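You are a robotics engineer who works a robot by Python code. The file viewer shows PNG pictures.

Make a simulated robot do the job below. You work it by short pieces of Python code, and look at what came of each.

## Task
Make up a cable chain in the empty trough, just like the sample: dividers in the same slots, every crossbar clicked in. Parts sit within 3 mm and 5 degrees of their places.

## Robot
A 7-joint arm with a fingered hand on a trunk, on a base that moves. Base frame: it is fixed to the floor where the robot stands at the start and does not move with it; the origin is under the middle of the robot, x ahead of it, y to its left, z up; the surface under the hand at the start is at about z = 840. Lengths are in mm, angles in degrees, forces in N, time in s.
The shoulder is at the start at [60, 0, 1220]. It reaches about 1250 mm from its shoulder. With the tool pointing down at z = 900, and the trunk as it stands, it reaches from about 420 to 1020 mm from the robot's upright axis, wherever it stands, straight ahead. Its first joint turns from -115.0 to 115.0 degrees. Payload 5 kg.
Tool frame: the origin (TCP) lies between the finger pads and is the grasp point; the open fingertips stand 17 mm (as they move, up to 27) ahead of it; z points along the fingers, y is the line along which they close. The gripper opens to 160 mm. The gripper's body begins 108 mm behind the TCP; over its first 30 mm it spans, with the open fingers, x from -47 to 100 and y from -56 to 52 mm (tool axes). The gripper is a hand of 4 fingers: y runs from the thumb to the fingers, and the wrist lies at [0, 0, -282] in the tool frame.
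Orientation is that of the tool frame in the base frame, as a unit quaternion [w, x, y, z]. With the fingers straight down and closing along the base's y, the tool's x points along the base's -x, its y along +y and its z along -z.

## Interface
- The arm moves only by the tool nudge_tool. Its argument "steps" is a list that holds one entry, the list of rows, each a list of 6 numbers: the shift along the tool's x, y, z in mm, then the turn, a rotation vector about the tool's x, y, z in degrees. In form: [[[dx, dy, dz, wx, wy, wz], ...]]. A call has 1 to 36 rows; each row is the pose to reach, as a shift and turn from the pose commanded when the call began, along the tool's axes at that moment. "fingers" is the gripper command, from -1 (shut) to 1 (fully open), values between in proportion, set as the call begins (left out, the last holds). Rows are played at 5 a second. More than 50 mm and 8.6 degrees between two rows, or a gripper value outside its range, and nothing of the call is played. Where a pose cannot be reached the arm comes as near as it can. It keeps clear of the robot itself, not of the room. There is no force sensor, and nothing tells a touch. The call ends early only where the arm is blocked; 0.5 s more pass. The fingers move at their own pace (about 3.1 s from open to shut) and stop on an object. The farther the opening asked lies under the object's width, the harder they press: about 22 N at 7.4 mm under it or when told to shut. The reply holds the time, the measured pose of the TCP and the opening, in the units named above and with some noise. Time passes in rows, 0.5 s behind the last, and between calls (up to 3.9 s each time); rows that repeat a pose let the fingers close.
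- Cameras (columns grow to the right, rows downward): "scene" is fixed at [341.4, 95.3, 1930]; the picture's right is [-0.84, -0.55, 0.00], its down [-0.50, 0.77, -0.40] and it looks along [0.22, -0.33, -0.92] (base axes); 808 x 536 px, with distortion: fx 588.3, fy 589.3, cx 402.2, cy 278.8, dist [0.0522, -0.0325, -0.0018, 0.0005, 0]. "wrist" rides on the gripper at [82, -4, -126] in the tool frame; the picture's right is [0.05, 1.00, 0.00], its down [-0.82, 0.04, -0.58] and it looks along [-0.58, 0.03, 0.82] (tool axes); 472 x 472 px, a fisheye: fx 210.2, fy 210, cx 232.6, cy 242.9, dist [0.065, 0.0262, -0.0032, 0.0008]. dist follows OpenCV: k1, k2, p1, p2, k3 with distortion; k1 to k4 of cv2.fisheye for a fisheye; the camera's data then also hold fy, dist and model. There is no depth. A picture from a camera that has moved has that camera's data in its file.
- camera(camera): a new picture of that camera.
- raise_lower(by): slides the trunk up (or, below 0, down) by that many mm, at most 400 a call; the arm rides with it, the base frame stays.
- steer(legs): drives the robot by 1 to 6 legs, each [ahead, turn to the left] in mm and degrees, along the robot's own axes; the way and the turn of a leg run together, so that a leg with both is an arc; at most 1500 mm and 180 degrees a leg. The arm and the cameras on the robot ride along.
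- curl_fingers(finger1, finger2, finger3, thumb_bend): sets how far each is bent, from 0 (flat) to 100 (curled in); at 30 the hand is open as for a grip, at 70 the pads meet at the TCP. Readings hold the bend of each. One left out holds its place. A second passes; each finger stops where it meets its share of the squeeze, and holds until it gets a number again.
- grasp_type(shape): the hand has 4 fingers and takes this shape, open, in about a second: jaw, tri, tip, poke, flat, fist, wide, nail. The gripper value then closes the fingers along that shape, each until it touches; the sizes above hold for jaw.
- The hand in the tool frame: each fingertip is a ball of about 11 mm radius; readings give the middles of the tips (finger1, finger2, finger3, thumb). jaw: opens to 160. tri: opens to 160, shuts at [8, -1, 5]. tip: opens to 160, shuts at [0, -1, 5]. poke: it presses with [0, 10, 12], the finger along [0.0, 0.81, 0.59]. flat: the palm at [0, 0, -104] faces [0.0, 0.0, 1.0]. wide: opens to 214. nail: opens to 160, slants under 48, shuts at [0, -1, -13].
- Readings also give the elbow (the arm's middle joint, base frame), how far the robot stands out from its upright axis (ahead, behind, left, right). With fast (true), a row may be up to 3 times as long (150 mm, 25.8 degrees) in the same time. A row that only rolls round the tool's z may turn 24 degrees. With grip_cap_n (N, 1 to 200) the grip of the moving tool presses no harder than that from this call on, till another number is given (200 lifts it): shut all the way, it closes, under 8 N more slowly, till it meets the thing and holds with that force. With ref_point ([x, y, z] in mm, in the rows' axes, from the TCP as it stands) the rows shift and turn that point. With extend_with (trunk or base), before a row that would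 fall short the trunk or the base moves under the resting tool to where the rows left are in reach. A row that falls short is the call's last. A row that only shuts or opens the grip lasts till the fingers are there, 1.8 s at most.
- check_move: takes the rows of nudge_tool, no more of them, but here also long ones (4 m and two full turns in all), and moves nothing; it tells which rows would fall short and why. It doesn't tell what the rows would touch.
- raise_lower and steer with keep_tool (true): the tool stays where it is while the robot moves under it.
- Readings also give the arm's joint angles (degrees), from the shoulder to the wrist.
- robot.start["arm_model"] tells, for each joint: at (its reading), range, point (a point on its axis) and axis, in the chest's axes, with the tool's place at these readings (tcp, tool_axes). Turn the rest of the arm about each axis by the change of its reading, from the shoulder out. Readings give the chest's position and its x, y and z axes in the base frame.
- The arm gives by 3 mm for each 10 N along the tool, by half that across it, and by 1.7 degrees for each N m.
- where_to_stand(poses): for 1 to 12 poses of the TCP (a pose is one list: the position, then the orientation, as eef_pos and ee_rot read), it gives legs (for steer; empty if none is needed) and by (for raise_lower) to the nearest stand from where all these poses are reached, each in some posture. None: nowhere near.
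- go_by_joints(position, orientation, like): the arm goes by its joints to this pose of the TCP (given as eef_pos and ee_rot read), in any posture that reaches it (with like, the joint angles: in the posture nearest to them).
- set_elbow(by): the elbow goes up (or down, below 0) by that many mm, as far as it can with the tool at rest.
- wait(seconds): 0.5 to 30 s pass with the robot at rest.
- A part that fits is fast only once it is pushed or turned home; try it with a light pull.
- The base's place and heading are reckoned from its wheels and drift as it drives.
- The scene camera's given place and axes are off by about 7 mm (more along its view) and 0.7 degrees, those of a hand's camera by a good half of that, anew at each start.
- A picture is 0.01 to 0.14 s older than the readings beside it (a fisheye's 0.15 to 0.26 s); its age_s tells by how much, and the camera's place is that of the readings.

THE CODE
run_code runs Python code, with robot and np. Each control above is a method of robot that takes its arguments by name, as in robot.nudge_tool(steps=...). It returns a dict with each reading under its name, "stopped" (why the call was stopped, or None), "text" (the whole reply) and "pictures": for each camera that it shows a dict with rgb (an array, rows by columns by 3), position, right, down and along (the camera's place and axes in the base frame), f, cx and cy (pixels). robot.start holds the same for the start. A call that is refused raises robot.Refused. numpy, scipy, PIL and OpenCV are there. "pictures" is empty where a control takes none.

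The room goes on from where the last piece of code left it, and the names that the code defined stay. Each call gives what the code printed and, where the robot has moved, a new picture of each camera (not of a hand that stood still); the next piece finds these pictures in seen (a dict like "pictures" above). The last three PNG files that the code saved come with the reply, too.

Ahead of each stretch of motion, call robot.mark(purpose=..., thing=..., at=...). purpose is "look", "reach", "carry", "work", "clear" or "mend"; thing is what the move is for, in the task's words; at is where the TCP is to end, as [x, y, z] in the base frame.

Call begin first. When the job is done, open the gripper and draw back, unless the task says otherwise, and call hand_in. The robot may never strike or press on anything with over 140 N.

Request:
begin()

```text
The code runs in /workdir/runs/start0.
time: 0.0
eef_pos: [403.3, -606.8, 1109.2]
ee_rot: [0.001, 0.001, 1.0, -0.001]
opening: 159.9
shape: jaw
bend: [30.0, 30.0, 30.0, 30.0]
fingertips: [[30.3, 90.4, 6.2], [0.0, 90.5, 6.6], [-29.8, 90.3, 6.5], [-0.4, -92.9, 2.7]]
joint angles: [77.1, 33.2, 23.1, 94.3, -15.0, 55.5, -138.8]
elbow: [143.5, -296.6, 1615.9]
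trunk travel left (down, up): [-575.0, 415.0]
robot x, y, heading: [1.7, 3.6, 0.0]
stands out: [469.0, 310.0, 350.0, 714.0]
chest position: [-0.3, -0.7, 1220.2]
chest axes: [[1.0, 0.0, 0.0], [0.0, 1.0, 0.0002], [0.0, -0.0002, 1.0]]
at 0 s; pictures: scene, wrist
```

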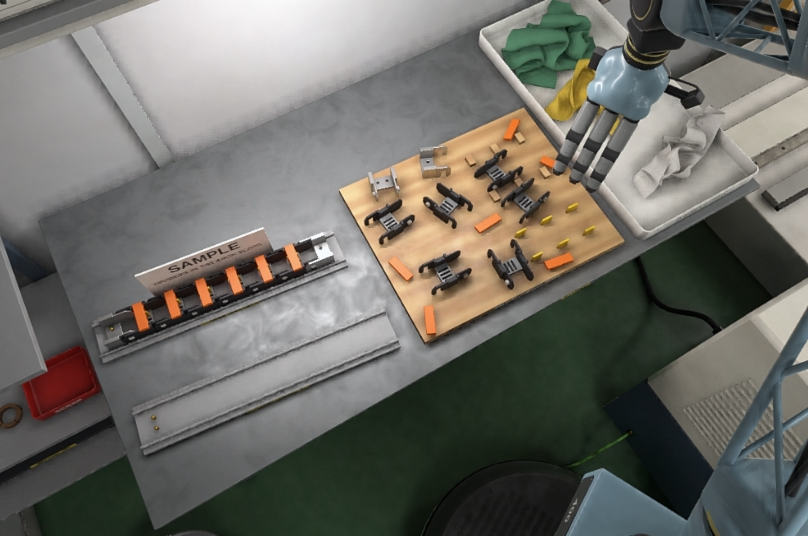

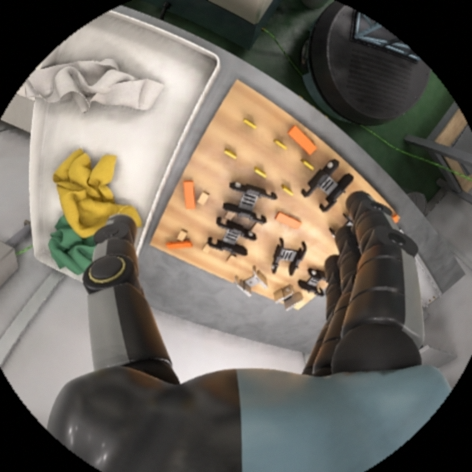

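```python
import numpy as np, cv2, json
from PIL import Image
s=robot.start
for k,v in s.items():
    if k!='pictures': print(k, v)
for c,p in s['pictures'].items():
    print(c,{k:v for k,v in p.items() if k!='rgb'})
im=s['pictures']['scene']['rgb']
def crop(im,x0,y0,x1,y1,sc,name):
    a=cv2.resize(im[y0:y1,x0:x1],None,fx=sc,fy=sc,interpolation=cv2.INTER_CUBIC)
    Image.fromarray(a).save(name)
crop(im,80,200,370,380,5,'a.png')
crop(im,330,95,630,350,4,'b.png')
crop(im,120,300,410,470,5,'c.png')
```

```text
stopped None
text time: 0.0
eef_pos: [403.3, -606.8, 1109.2]
ee_rot: [0.001, 0.001, 1.0, -0.001]
opening: 159.9
shape: jaw
bend: [30.0, 30.0, 30.0, 30.0]
fingertips: [[30.3, 90.4, 6.2], [0.0, 90.5, 6.6], [-29.8, 90.3, 6.5], [-0.4, -92.9, 2.7]]
joint angles: [77.1, 33.2, 23.1, 94.3, -15.0, 55.5, -138.8]
elbow: [143.5, -296.6, 1615.9]
trunk travel left (down, up): [-575.0, 415.0]
robot x, y, heading: [1.7, 3.6, 0.0]
stands out: [469.0, 310.0, 350.0, 714.0]
chest position: [-0.3, -0.7, 1220.2]
chest axes: [[1.0, 0.0, 0.0], [0.0, 1.0, 0.0002], [0.0, -0.0002, 1.0]]
time 0.0
eef_pos [403.3, -606.8, 1109.2]
ee_rot [0.001, 0.001, 1.0, -0.001]
opening 159.9
shape jaw
bend [30.0, 30.0, 30.0, 30.0]
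fingertips [[30.3, 90.4, 6.2], [0.0, 90.5, 6.6], [-29.8, 90.3, 6.5], [-0.4, -92.9, 2.7]]
joint angles [77.1, 33.2, 23.1, 94.3, -15.0, 55.5, -138.8]
elbow [143.5, -296.6, 1615.9]
trunk travel left (down, up) [-575.0, 415.0]
robot x, y, heading [1.7, 3.6, 0.0]
stands out [469.0, 310.0, 350.0, 714.0]
chest position [-0.3, -0.7, 1220.2]
chest axes [[1.0, 0.0, 0.0], [0.0, 1.0, 0.0002], [0.0, -0.0002, 1.0]]
arm_model {'at': [77.07, 33.16, 23.09, 94.35, -14.99, 55.54, -138.82], 'range': [[-112.0, 112.0], [-18.0, 155.0], [-147.0, 147.0], [2.0, 147.0], [-164.0, 164.0], [-115.0, 115.0], [-172.0, 172.0]], 'point': [[60.0, 0.2, -99.9], [60.0, 0.2, 0.1], [78.3, -79.6, 125.5], [145.0, -294.4, 396.3], [232.3, -411.1, 347.4], [402.7, -605.5, 170.4], [402.8, -605.5, 100.4]], 'axis': [[0.0, -0.0002, -1.0], [0.9746, 0.2238, 0.0], [0.1224, -0.5329, 0.8373], [0.823, 0.5259, 0.2144], [0.5438, -0.6206, -0.565], [0.7526, 0.6585, 0.0011], [0.0015, 0.0, -1.0]], 'slides': [False, False, False, False, False, False, False], 'tcp': [403.1, -605.5, -111.3], 'tool_axes': [[-1.0, 0.0, -0.0015], [0.0, 1.0, 0.0], [0.0015, 0.0, -1.0]]}
scene {'position': array([ 341.4,   95.3, 1930. ]), 'right': array([-0.8381, -0.5455,  0.    ]), 'down': array([-0.5011,  0.7699, -0.3952]), 'along': array([ 0.2156, -0.3312, -0.9186]), 'f': 588.3, 'cx': 402.2, 'cy': 278.8, 'fy': 589.3, 'dist': array([ 0.0522, -0.0325, -0.0018,  0.0005,  0.    ]), 'model': 'radial', 'age_s': 0.048}
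wrist {'position': array([ 320.8, -609.9, 1233.4]), 'right': array([-5.270e-02,  9.986e-01, -6.000e-04]), 'down': array([0.8143, 0.0434, 0.5788]), 'along': array([ 0.578 ,  0.0301, -0.8155]), 'f': 210.2, 'cx': 232.6, 'cy': 242.9, 'fy': 210.0, 'dist': array([ 0.065 ,  0.0262, -0.0032,  0.0008]), 'model': 'fisheye', 'age_s': 0.213}
at 0 s; pictures: a.png, b.png, c.png
```

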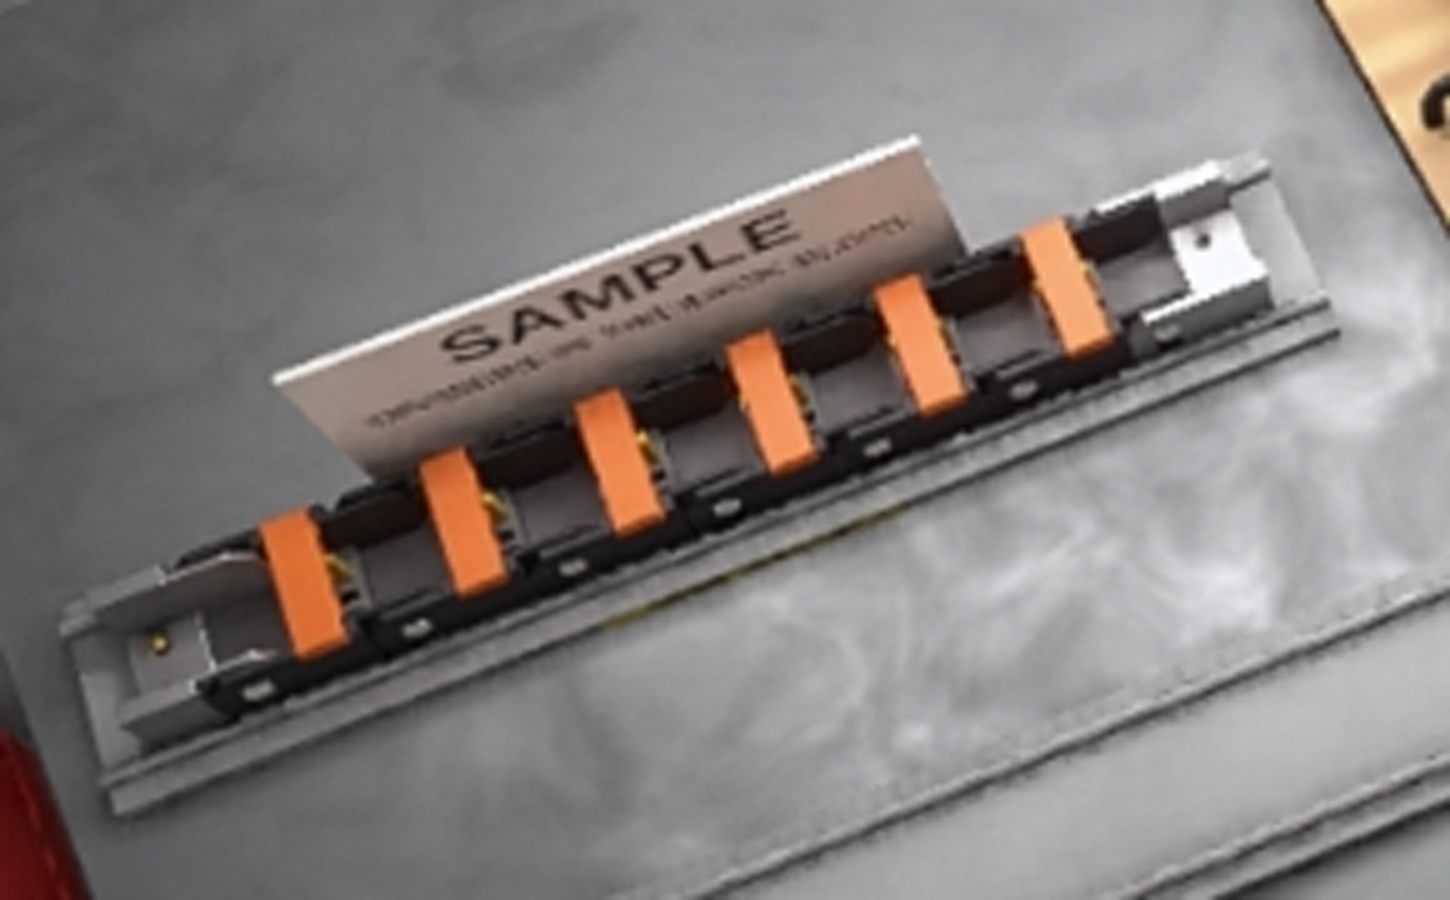

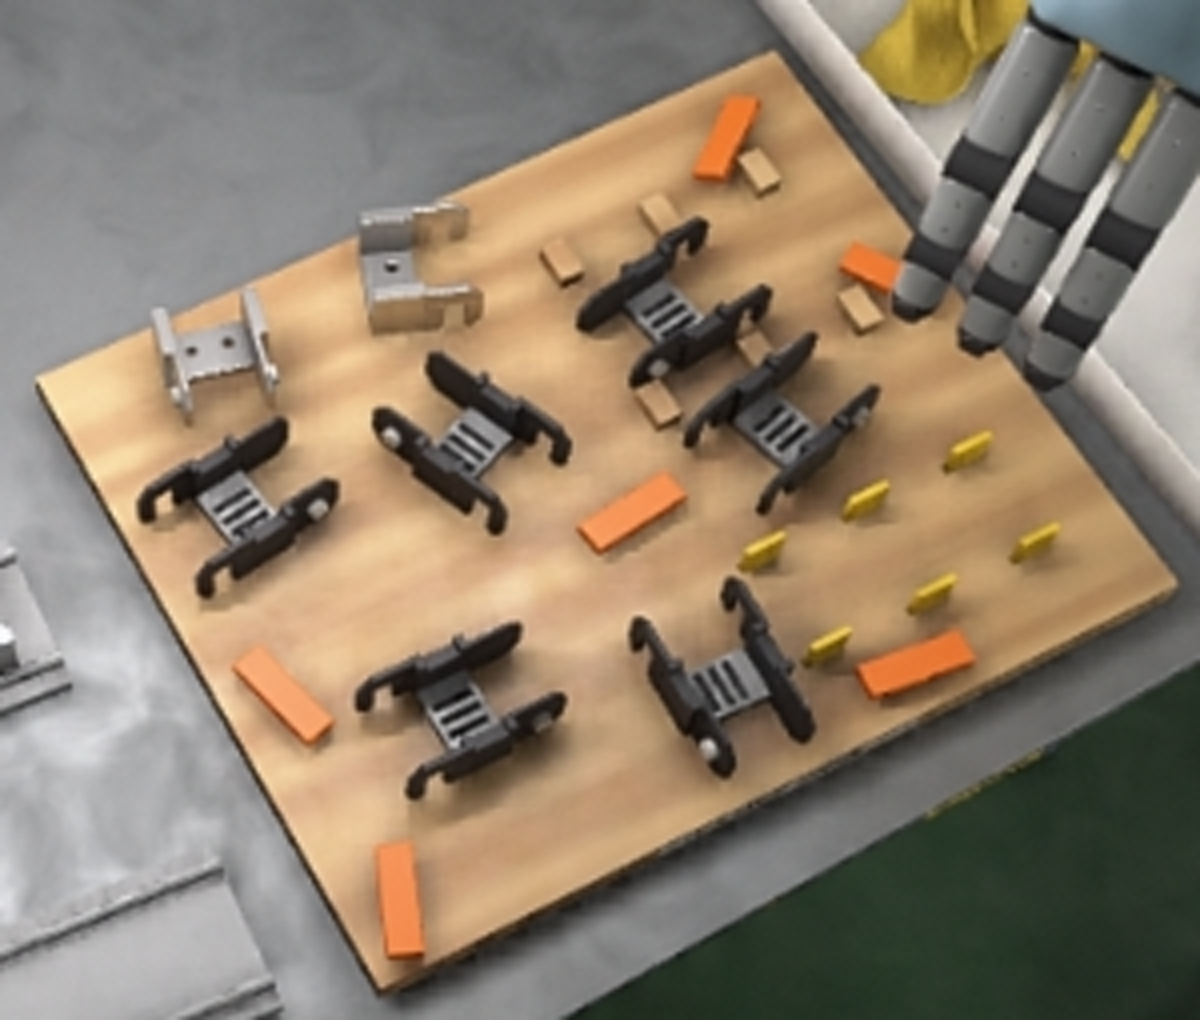

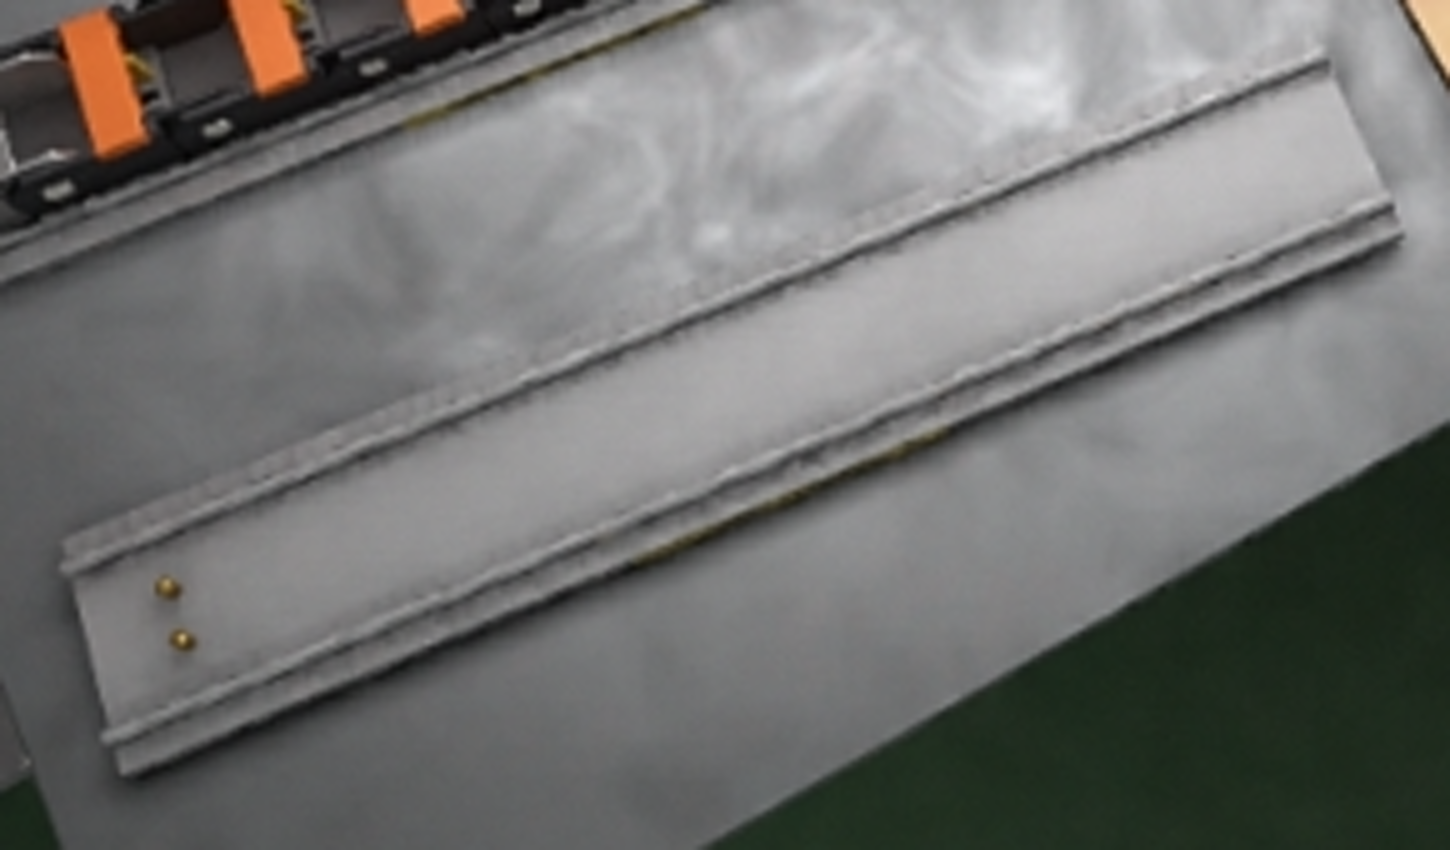

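```python
import time
from scipy.spatial.transform import Rotation as Rot
def proj(p,P):
    P=np.asarray(P,float); sh=P.shape[:-1]; P=P.reshape(-1,3)
    d=P-np.array(p['position'])
    x=d@np.array(p['right']); y=d@np.array(p['down']); z=d@np.array(p['along'])
    D=p['dist']
    if p['model']=='fisheye':
        r=np.hypot(x,y); th=np.arctan2(r,z)
        td=th*(1+D[0]*th**2+D[1]*th**4+D[2]*th**6+D[3]*th**8)
        u=p['f']*td*x/np.maximum(r,1e-9)+p['cx']; v=p['fy']*td*y/np.maximum(r,1e-9)+p['cy']
    else:
        a=x/z;b=y/z;r2=a*a+b*b
        k=1+D[0]*r2+D[1]*r2**2+D[4]*r2**3
        u=p['f']*(a*k+2*D[2]*a*b+D[3]*(r2+2*a*a))+p['cx']
        v=p['fy']*(b*k+D[2]*(r2+2*b*b)+2*D[3]*a*b)+p['cy']
    return np.stack([u,v],-1).reshape(sh+(2,))
def ray(p,uv):
    uv=np.asarray(uv,float).reshape(-1,1,2)
    K=np.array([[p['f'],0,p['cx']],[0,p['fy'],p['cy']],[0,0,1]])
    D=np.array(p['dist'],float)
    if p['model']=='fisheye':
        xd=(uv[:,0,0]-p['cx'])/p['f']; yd=(uv[:,0,1]-p['cy'])/p['fy']
        td=np.hypot(xd,yd); th=td.copy()
        for _ in range(20):
            fv=th*(1+D[0]*th**2+D[1]*th**4+D[2]*th**6+D[3]*th**8)-td
            df=1+3*D[0]*th**2+5*D[1]*th**4+7*D[2]*th**6+9*D[3]*th**8
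            th-=fv/df
        c=np.stack([np.sin(th)*xd/np.maximum(td,1e-9),np.sin(th)*yd/np.maximum(td,1e-9),np.cos(th)],-1)
    else:
        n=cv2.undistortPoints(uv,K,D).reshape(-1,2)
        c=np.c_[n,np.ones(len(n))]
    M=np.array([p['right'],p['down'],p['along']])
    d=c@M
    return d/np.linalg.norm(d,axis=1,keepdims=True)
def onz(p,uv,z):
    d=ray(p,uv); o=np.array(p['position'])
    t=(z-o[2])/d[:,2]
    return (o+d*t[:,None]).squeeze()
def avgpic(cam,n=8):
    ps=[robot.camera(camera=cam)['pictures'][cam] for i in range(n)]
    p=dict(ps[0]); p['rgb']=np.mean([q['rgb'].astype(float) for q in ps],0)
    for k in ['position','right','down','along']:
        p[k]=np.mean([q[k] for q in ps],0)
    return p
def ortho(p,x0,x1,y0,y1,z,sc=2,name=None,grid=20,gam=1.0,ret=False):
    # picture right = -x, picture down = +y  (like the scene camera)
    xs=np.arange(x1,x0,-1/sc); ys=np.arange(y0,y1,1/sc)
    X,Y=np.meshgrid(xs,ys)
    uv=proj(p,np.stack([X,Y,np.full_like(X,z)],-1)).astype(np.float32)
    a=cv2.remap(p['rgb'].astype(np.float32),uv[...,0],uv[...,1],cv2.INTER_CUBIC)
    a=(255*(np.clip(a,0,255)/255)**gam).astype(np.uint8).copy()
    if grid:
        for x in np.arange(np.ceil(x0/grid)*grid,x1,grid):
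            u=int(round((x1-x)*sc)); cv2.line(a,(u,0),(u,8),(255,0,0),1); cv2.putText(a,str(int(x)),(u-12,20),0,0.35,(255,0,0),1)
            for y in np.arange(np.ceil(y0/grid)*grid,y1,grid):
                cv2.circle(a,(u,int(round((y-y0)*sc))),1,(0,255,255),-1)
        for y in np.arange(np.ceil(y0/grid)*grid,y1,grid):
            v=int(round((y-y0)*sc)); cv2.line(a,(0,v),(8,v),(255,0,0),1); cv2.putText(a,str(int(y)),(10,v+4),0,0.35,(255,0,0),1)
    if name: Image.fromarray(a).save(name)
    if ret: return a
t=time.time()
S0=avgpic('scene',16); W0=avgpic('wrist',8)
print(time.time()-t)
r=robot.camera(camera='scene'); print(r['text'])
print(onz(S0,[[153,417],[156,428],[339,190],[523,108],[624,241],[427,343],[157,529],[40,218]],840))
ortho(S0,200,1200,-850,50,840,1.4,'a.png',grid=50)
```

```text
15.45103645324707
taken
[[ 827.67473511  178.46892678  840.        ]
 [ 809.69544763  190.12921185  840.        ]
 [ 824.45112156 -397.47106402  840.        ]
 [ 597.15625316 -803.47796323  840.        ]
 [ 260.63509543 -617.2563445   840.        ]
 [ 483.88146608 -211.09935302  840.        ]
 [ 693.48783099  313.27795471  840.        ]
 [1302.53324121   -1.35768757  840.        ]]
at 0 s; pictures: a.png
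```

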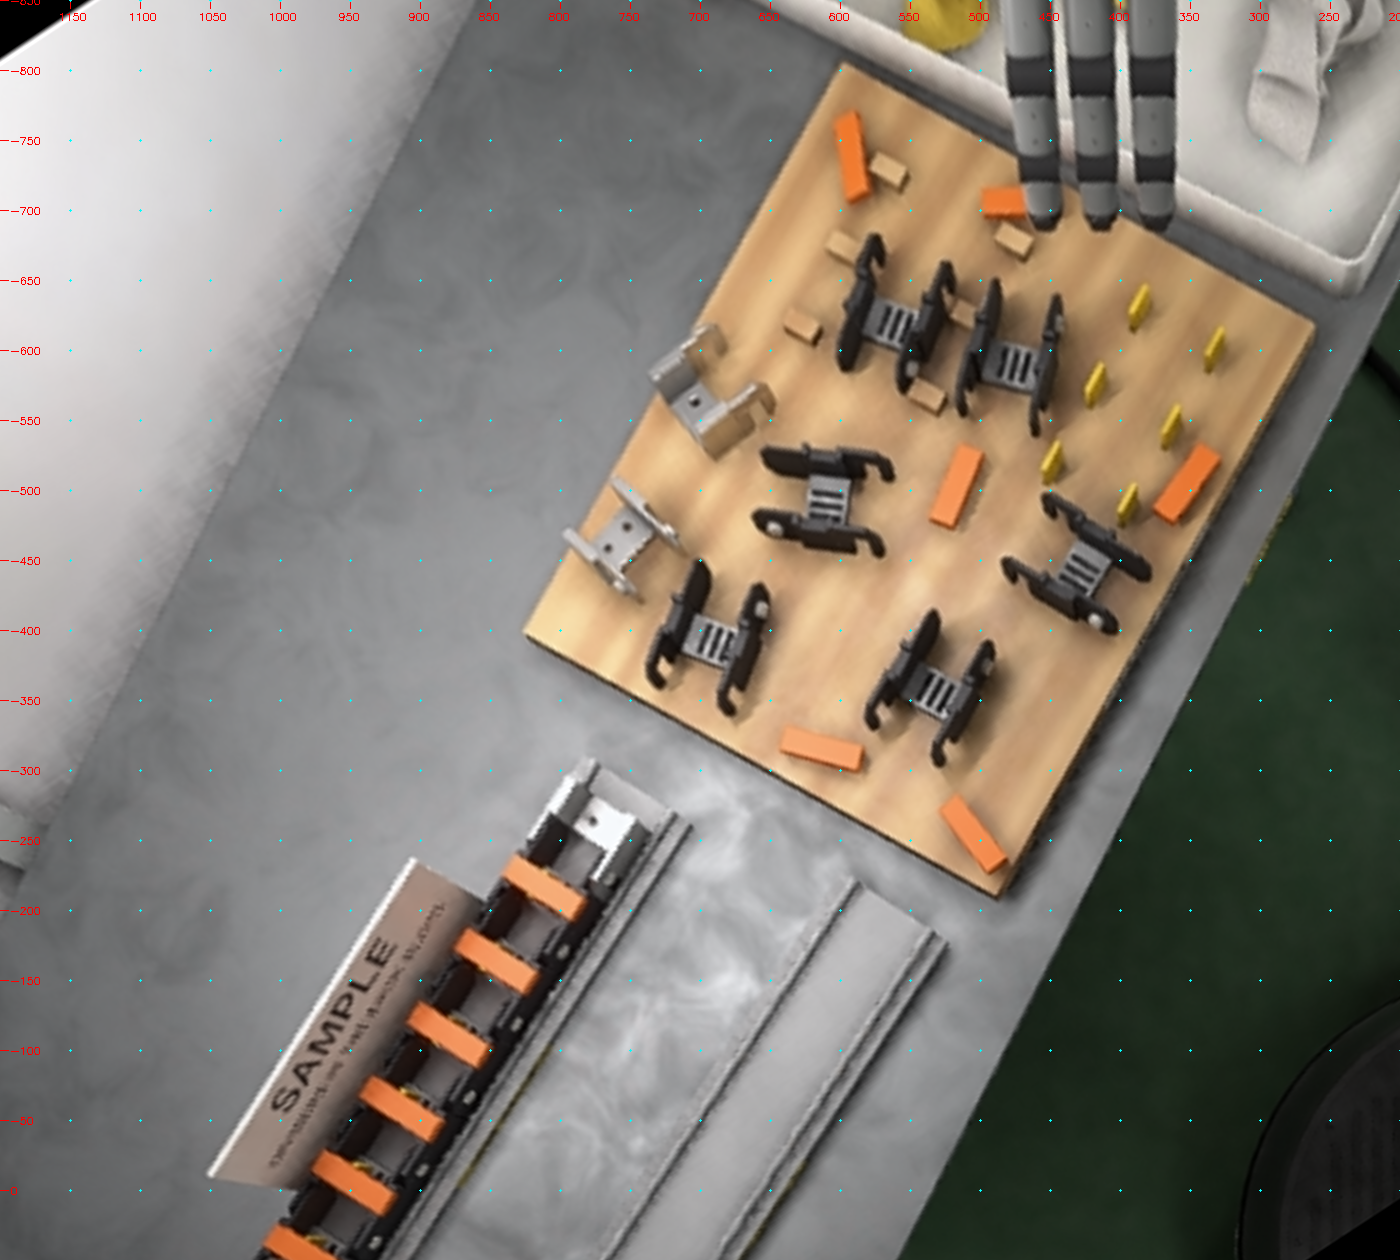

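```python
def crop(p,x0,y0,x1,y1,sc,name,gam=1.0,grid=0,ret=False):
    im=p['rgb'] if isinstance(p,dict) else p
    a=cv2.resize(im[y0:y1,x0:x1].astype(np.float32),None,fx=sc,fy=sc,interpolation=cv2.INTER_CUBIC)
    a=(255*(np.clip(a,0,255)/255)**gam).astype(np.uint8).copy()
    if grid:
        for x in range((x0//grid+1)*grid,x1,grid):
            u=int((x-x0+.5)*sc); cv2.line(a,(u,0),(u,8),(255,0,0),1); cv2.putText(a,str(x),(u-10,20),0,0.35,(255,0,0),1)
            for y in range((y0//grid+1)*grid,y1,grid): cv2.circle(a,(u,int((y-y0+.5)*sc)),1,(0,255,255),-1)
        for y in range((y0//grid+1)*grid,y1,grid):
            v=int((y-y0+.5)*sc); cv2.line(a,(0,v),(8,v),(255,0,0),1); cv2.putText(a,str(y),(10,v+4),0,0.35,(255,0,0),1)
    if name: Image.fromarray(a).save(name)
    if ret: return a
crop(S0,355,135,485,255,10,'a.png',0.6)
crop(S0,85,215,360,375,6,'b.png',0.6)
crop(W0,150,100,370,320,6,'c.png',0.6)
```

```text
at 0 s; pictures: a.png, b.png, c.png
```

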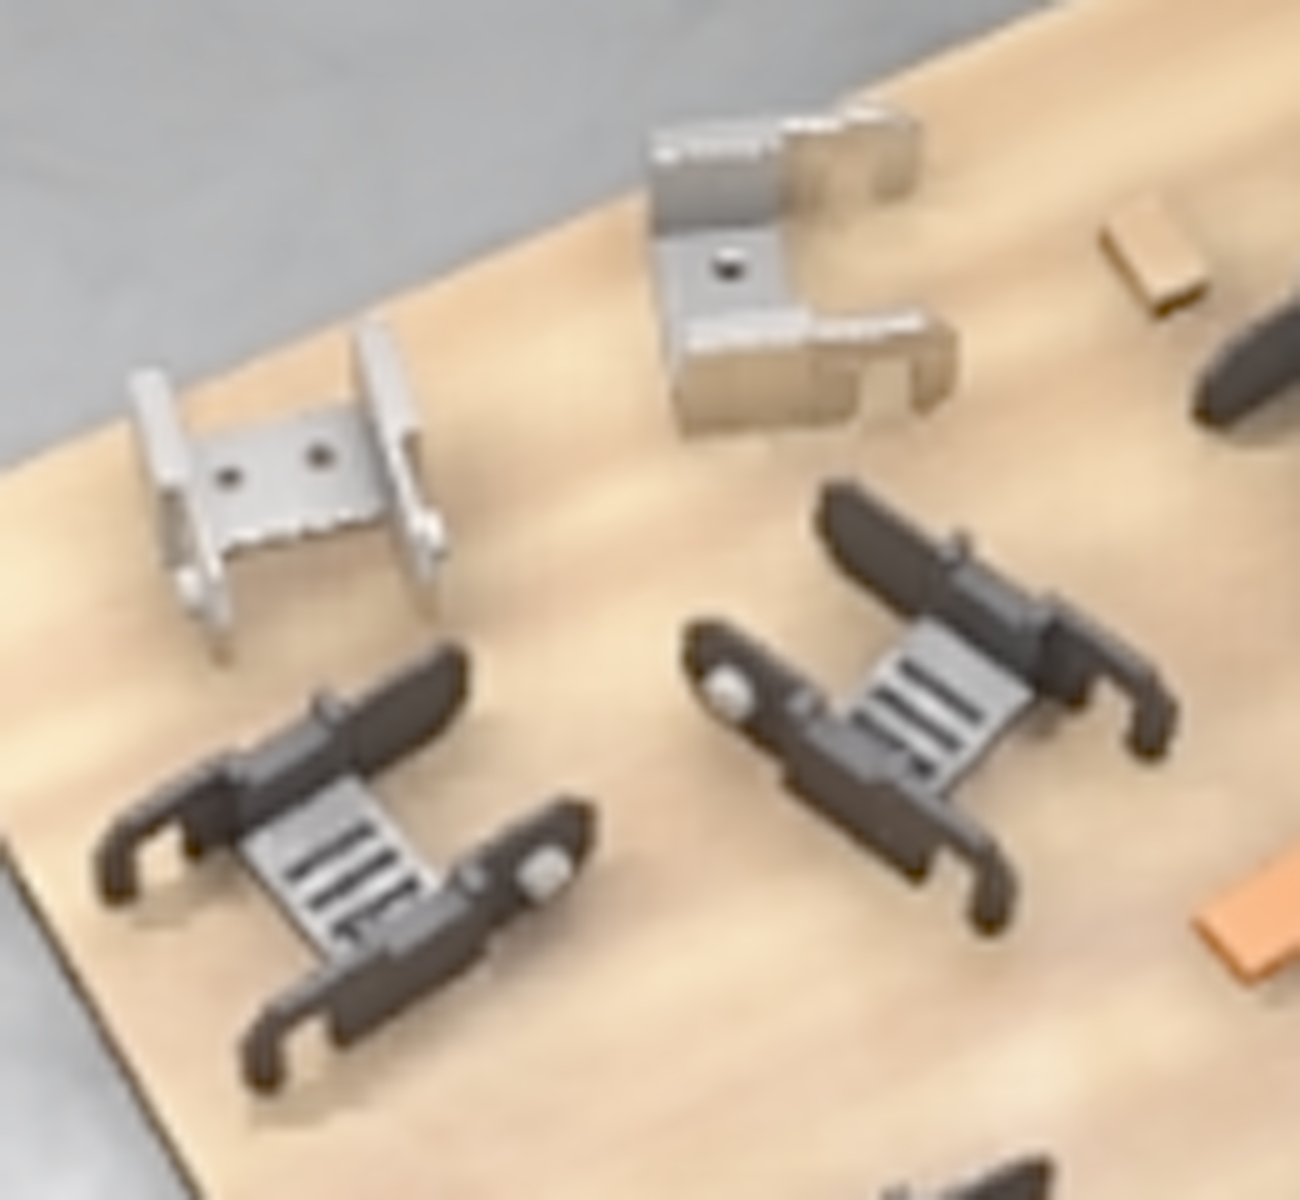

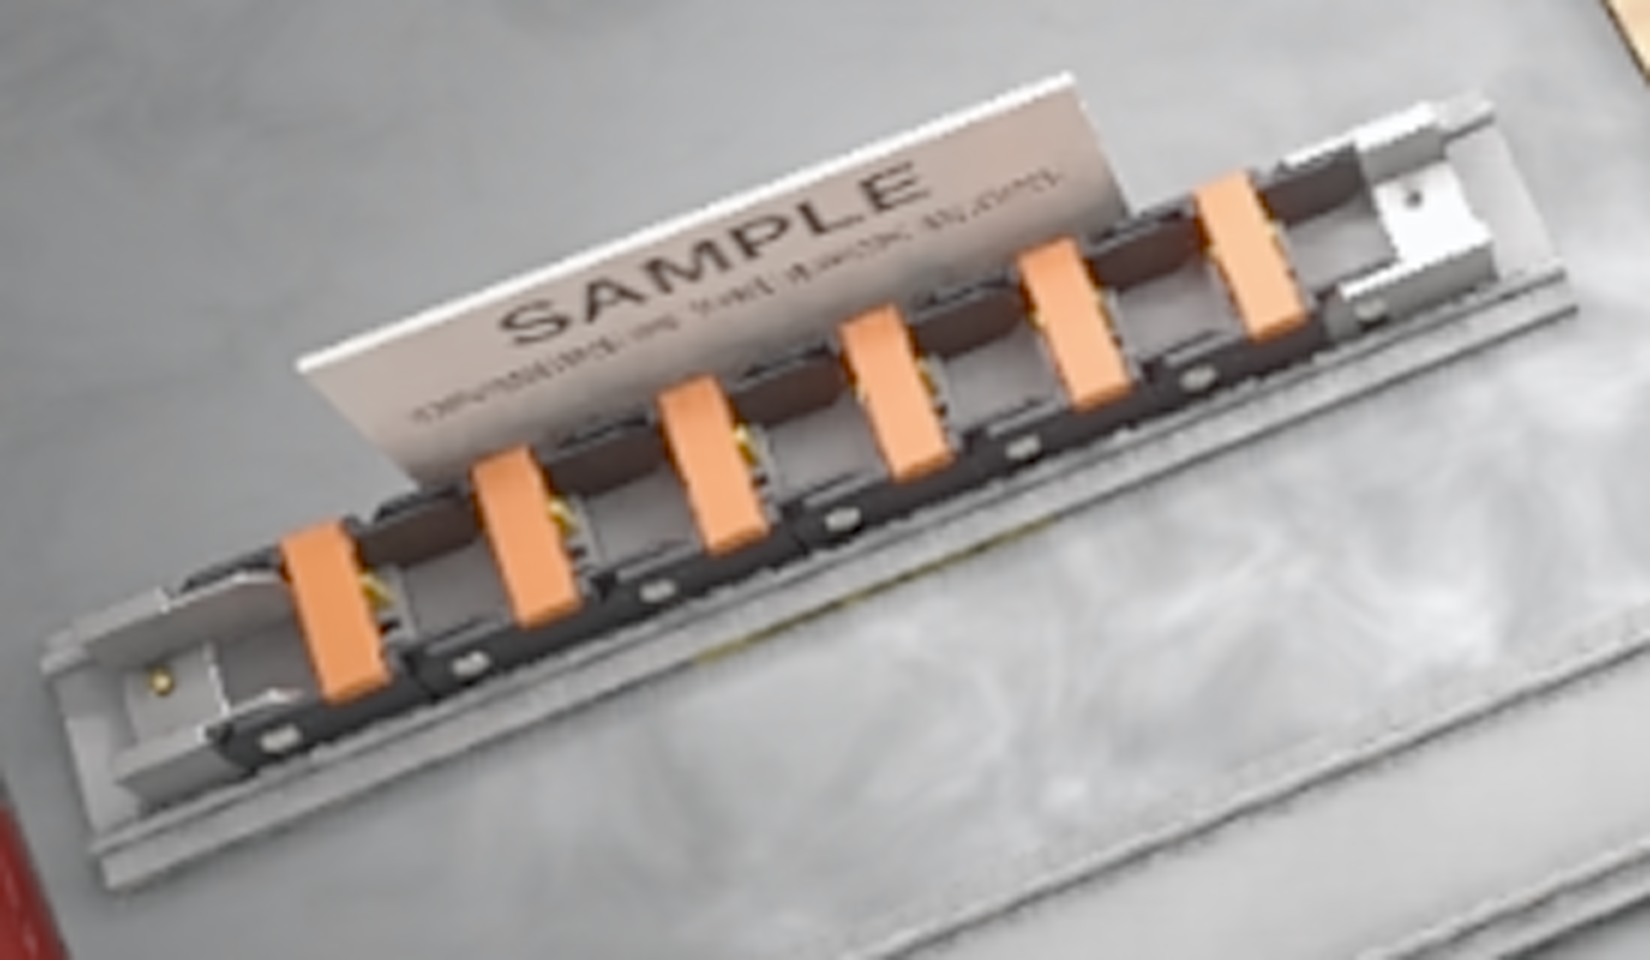

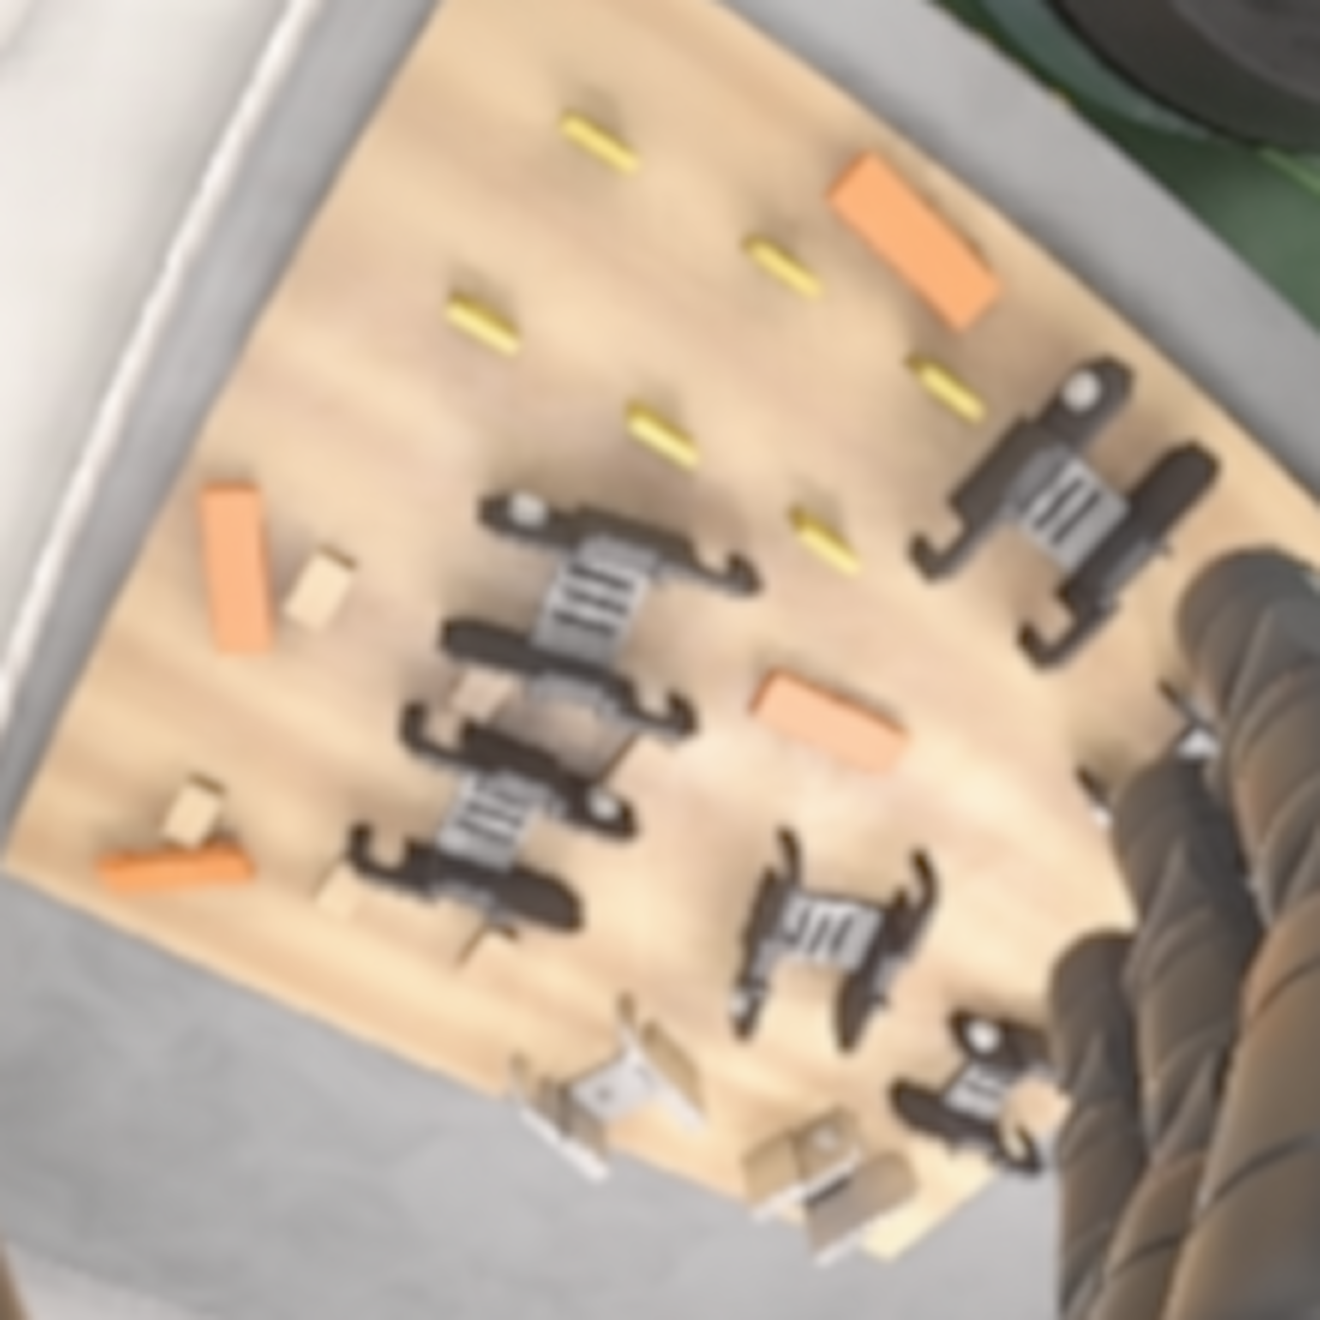

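```python
r=robot.camera(camera='wrist'); print(r.keys()); 
ps=[robot.camera(camera='wrist')['pictures']['wrist'] for i in range(5)]
for p in ps: print(p['position'],p['right'],p['along'],p['age_s'])
print(np.std([p['rgb'].astype(float) for p in ps],0).mean())
def tri(obs):
    A=np.zeros((3,3));b=np.zeros(3); L=[]
    for p,uv in obs:
        d=ray(p,uv)[0];o=np.array(p['position']);M=np.eye(3)-np.outer(d,d);A+=M;b+=M@o;L.append((o,M))
    X=np.linalg.solve(A,b)
    return X,[round(float(np.linalg.norm(M@(X-o))),2) for o,M in L]
print(tri([(S0,[523,108]),(W0,[150.3,243.5])]))
print(tri([(S0,[624,241]),(W0,[238,80])]))
print(tri([(S0,[339,190]),(W0,[298,309.5])]))
print([m for m in dir(robot) if not m.startswith('_')])
ortho(W0,250,850,-820,-200,845,2,'a.png',grid=50)
ortho(S0,250,850,-820,-200,845,2,'b.png',grid=50)
import os; print(os.cpu_count())
```

```text
dict_keys(['stopped', 'text', 'taken', 'pictures'])
[ 320.8 -609.9 1233.4] [-5.270e-02  9.986e-01 -6.000e-04] [ 0.578   0.0301 -0.8155] 0.213
[ 320.8 -609.9 1233.4] [-5.270e-02  9.986e-01 -6.000e-04] [ 0.578   0.0301 -0.8155] 0.213
[ 320.8 -609.9 1233.4] [-5.270e-02  9.986e-01 -6.000e-04] [ 0.578   0.0301 -0.8155] 0.213
[ 320.8 -609.9 1233.4] [-5.270e-02  9.986e-01 -6.000e-04] [ 0.578   0.0301 -0.8155] 0.213
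[ 320.8 -609.9 1233.4] [-5.270e-02  9.986e-01 -6.000e-04] [ 0.578   0.0301 -0.8155] 0.213
2.5127118174820855
(array([ 590.07772024, -778.77972122,  869.69415321]), [0.19, 0.19])
(array([ 267.36392383, -604.58151656,  858.05504662]), [5.4, 5.4])
(array([ 815.2058491 , -387.91568848,  863.15184989]), [1.15, 1.15])
['Refused', 'start']
2
at 0 s; pictures: a.png, b.png
```

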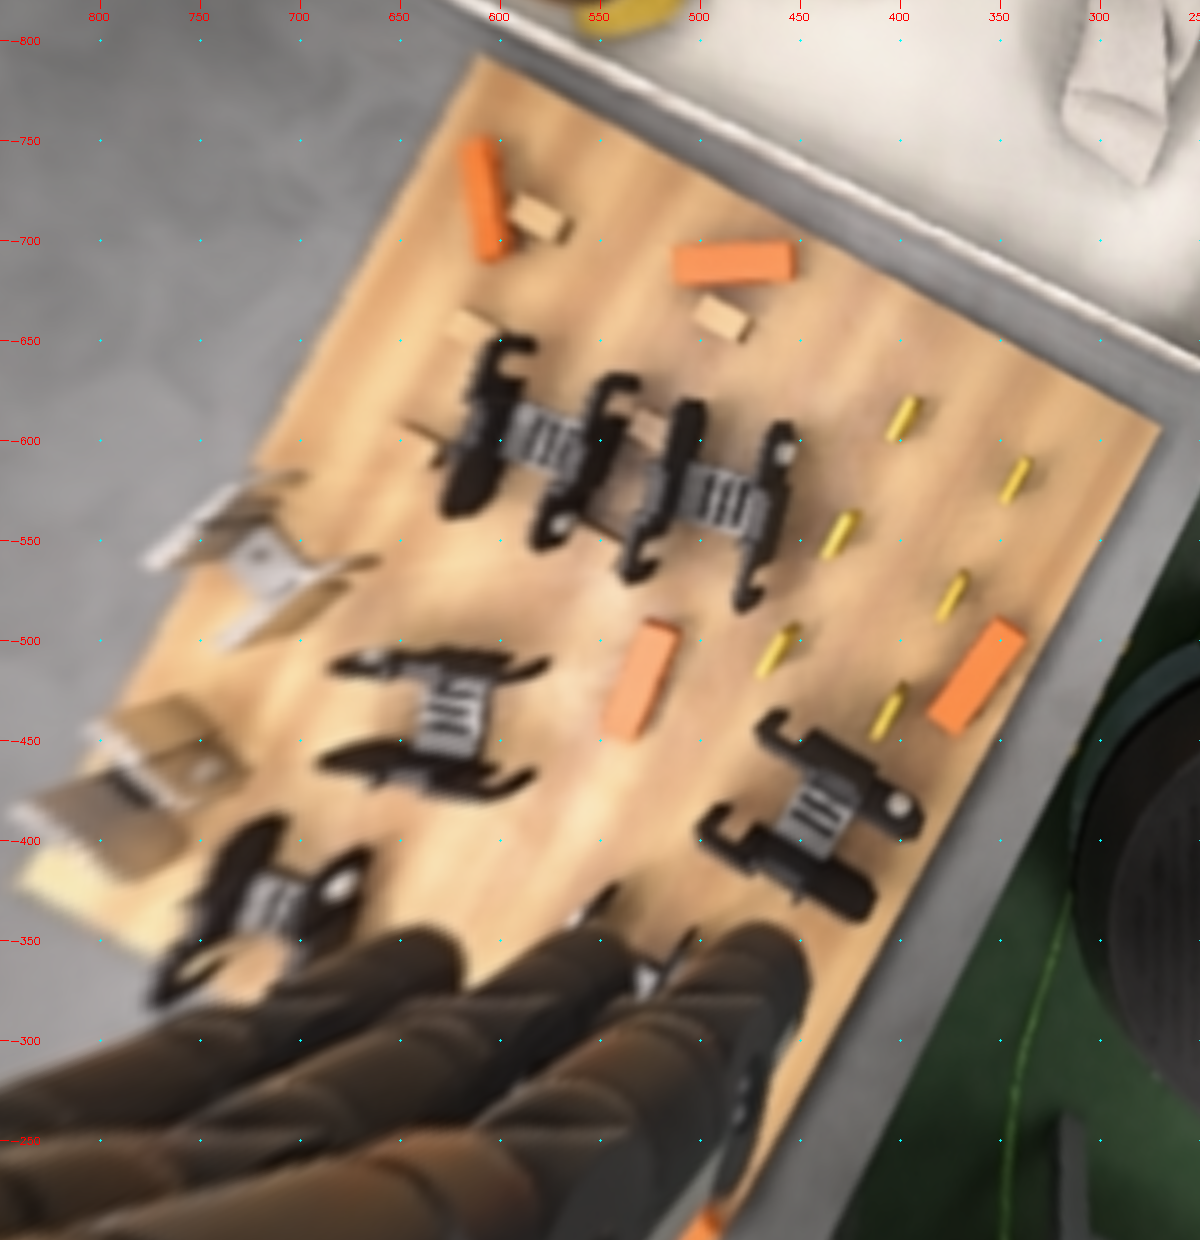

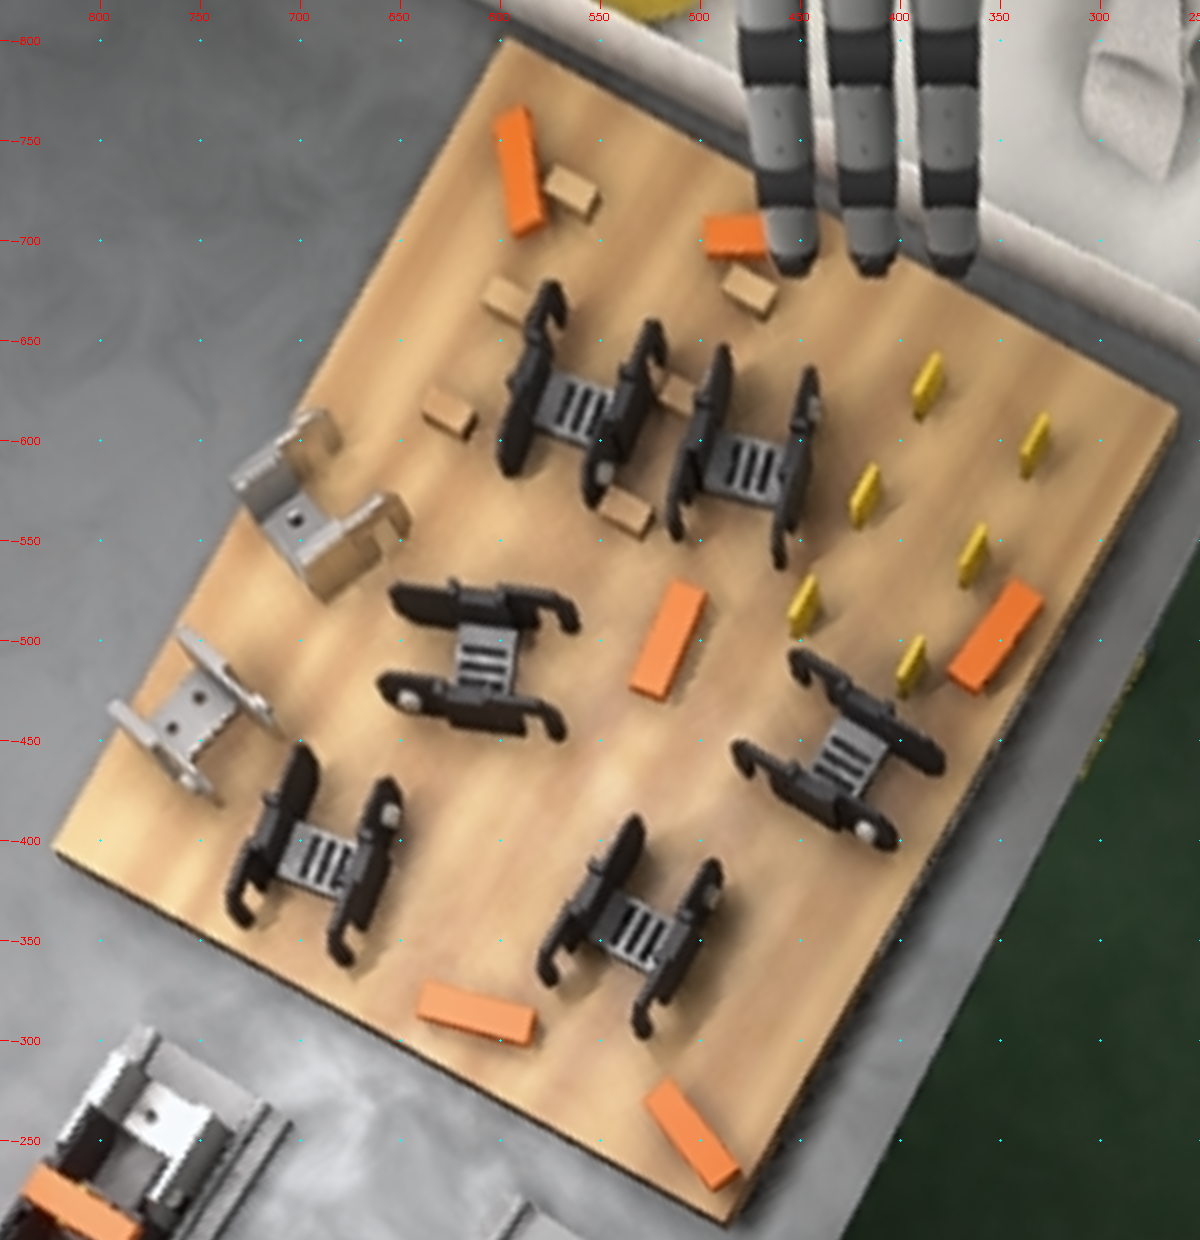

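```python
def q2R(q): return Rot.from_quat([q[1],q[2],q[3],q[0]]).as_matrix()
def R2q(R):
    q=Rot.from_matrix(R).as_quat(); return [q[3],q[0],q[1],q[2]]
def Ryaw(psi,pitch=0,roll=0):
    a=np.radians(psi); R=np.array([[np.cos(a),np.sin(a),0],[np.sin(a),-np.cos(a),0],[0,0,-1]]).T
    return R@Rot.from_euler('y',pitch,degrees=True).as_matrix()@Rot.from_euler('x',roll,degrees=True).as_matrix()
def yawof(R): return np.degrees(np.arctan2(R[1,0],R[0,0]))
CMD={'p':np.array(s['eef_pos'],float),'R':Ryaw(180),'psi':180.0}
LOG=[]; PICS={'S0':S0,'W0':W0}
W0['read']={k:v for k,v in s.items() if k not in('pictures','text','arm_model')}
LAST=dict(s)
def plan(wps,v=40,w=16,blend=40,ramp=2,vend=None):
    # wps: list of (x,y,z,psi[,pitch,roll]); returns list of 6-vectors
    cur=np.r_[CMD['p'],CMD['psi'],CMD.get('pitch',0),CMD.get('roll',0)]
    P=[cur]+[np.r_[np.array(q,float),np.zeros(6-len(q))] for q in wps]
    pts=[P[0]]
    for i in range(1,len(P)):
        if i<len(P)-1:
            l0=np.linalg.norm((P[i]-P[i-1])[:3]); l1=np.linalg.norm((P[i+1]-P[i])[:3])
            b=blend[i-1] if hasattr(blend,'__len__') else blend
            a0=P[i]+(P[i-1]-P[i])*min(.5,b/max(l0,1e-6)); a1=P[i]+(P[i+1]-P[i])*min(.5,b/max(l1,1e-6))
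            for t in np.linspace(0,1,12): pts.append((1-t)**2*a0+2*t*(1-t)*P[i]+t*t*a1)
        else: pts.append(P[i])
    pts=np.array(pts); d=np.diff(pts,axis=0)
    tilt=np.abs(pts[:,4:]).max()>0.01
    ww=min(w,7.5) if tilt else w
    m=np.maximum(np.linalg.norm(d[:,:3],axis=1)/v,np.linalg.norm(d[:,3:],axis=1)/ww)+1e-9
    S=np.r_[0,np.cumsum(m)]; T=S[-1]
    N=int(np.ceil(T+min(ramp,T)))
    N=max(N,1)
    wt=np.minimum(1,np.minimum(np.arange(1,N+1),np.arange(N,0,-1))/(ramp+1.0))
    while wt.max()/wt.sum()*T>1.0:
        N+=1; wt=np.minimum(1,np.minimum(np.arange(1,N+1),np.arange(N,0,-1))/(ramp+1.0))
    ss=np.cumsum(wt)/wt.sum()*T
    return [np.array([np.interp(x,S,pts[:,k]) for k in range(6)]) for x in ss]
def torows(seq):
    rows=[]
    for q in seq:
        R=Ryaw(*q[3:6]); rv=Rot.from_matrix(CMD['R'].T@R).as_rotvec(degrees=True)
        rows.append([round(float(x),3) for x in np.r_[CMD['R'].T@(q[:3]-CMD['p']),rv]])
    return rows
def report(r):
    R=q2R(r['ee_rot']); e=Rot.from_matrix(CMD['R'].T@R).as_rotvec(degrees=True)
    print('t',r['time'],'pos',r['eef_pos'],'cmd',np.round(CMD['p'],1),'psi',round(CMD['psi'],1),'err',np.round(np.array(r['eef_pos'])-CMD['p'],1),'roterr',np.round(e,2),'open',r['opening'],'stopped',r['stopped'])
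    print('   tips',r['fingertips'],'J',r['joint angles'],'chestz',r['chest position'][2])
def play(seq,opening=None,cap=None,**kw):
    global LAST
    seq=[np.r_[np.array(q,float),np.zeros(6-len(q))] for q in seq]
    while seq:
        part=seq[:36]; seq=seq[36:]
        a=dict(steps=[torows(part)]); a.update(kw)
        if opening is not None: a['fingers']=float(np.clip(opening/80-1,-1,1))
        if cap is not None: a['grip_cap_n']=cap
        r=robot.nudge_tool(**a)
        q=part[-1]; CMD.update(p=q[:3].copy(),psi=q[3],pitch=q[4],roll=q[5],R=Ryaw(*q[3:6]))
        LAST=r; LOG.append((q.copy(),{k:v for k,v in r.items() if k!='pictures'}))
        report(r)
        if r['stopped']: print(r['text']); break
    return r
def go(wps,opening=None,cap=None,**kw): return play(plan(wps,**kw),opening,cap)
def snap(name,n=5,scene=0):
    p=avgpic('wrist',n); p['read']={k:v for k,v in LAST.items() if k not in('pictures','text')}; p['cmd']=dict(CMD); PICS[name]=p
    if scene: PICS['S'+name]=avgpic('scene',scene)
    return p
seq=plan([(500,-565,1010,120),(620,-510,960,40),(765,-450,930,-50)])
print(len(seq)); print(robot.check_move(steps=[torows(seq)])['text'])
robot.mark(purpose='reach',thing='fixed-end bracket',at=[765,-450,875])
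LAST=robot.grasp_type(shape='tip'); print(LAST['text'])
r=go([(505,-562,1000,120)],opening=90)
print(r['text'])
W1=snap('W1',scene=4)
crop(W1,0,0,472,472,3,'a.png',0.7)
```

```text
17
would fall short: row 13, 14, 15, 16, 17 (row 13: joint 7 at its end (1 is at the shoulder); short by 7.0 mm and 89.0 degrees; another posture of the arm reaches the last pose; with extend_with the robot looks for a place from which the rows are in reach)
fingertips at the last pose, as now bent (base frame): [[715.0, -530.0, 923.0], [696.0, -507.0, 923.0], [677.0, -484.0, 923.0], [836.0, -390.0, 926.0]]
time: 0.9
eef_pos: [403.3, -606.8, 1109.2]
ee_rot: [0.001, 0.001, 1.0, -0.001]
opening: 159.9
shape: tip
bend: [5.0, 30.0, 5.0, 25.0]
fingertips: [[30.1, 120.1, -10.0], [0.0, 90.5, 6.6], [-29.7, 119.9, -9.9], [0.0, -92.4, 4.1]]
joint angles: [77.1, 33.2, 23.1, 94.3, -15.0, 55.6, -138.8]
elbow: [143.5, -296.6, 1615.9]
trunk travel left (down, up): [-575.0, 415.0]
robot x, y, heading: [1.7, 3.6, 0.0]
stands out: [469.0, 310.0, 350.0, 714.0]
chest position: [-0.3, -0.7, 1220.2]
chest axes: [[1.0, 0.0, 0.0], [0.0, 1.0, 0.0002], [0.0, -0.0002, 1.0]]
Traceback (most recent call last):
  File "code5", line 70, in <module>
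    r=go([(505,-562,1000,120)],opening=90)
  File "code5", line 61, in go
    def go(wps,opening=None,cap=None,**kw): return play(plan(wps,**kw),opening,cap)
                                                   ~~~~^^^^^^^^^^^^^^^^^^^^^^^^^^^^
  File "code5", line 55, in play
    r=robot.nudge_tool(**a)
Refused: row 2 steps farther than a row can; nothing moved
at 1 s; pictures: scene, wrist
```

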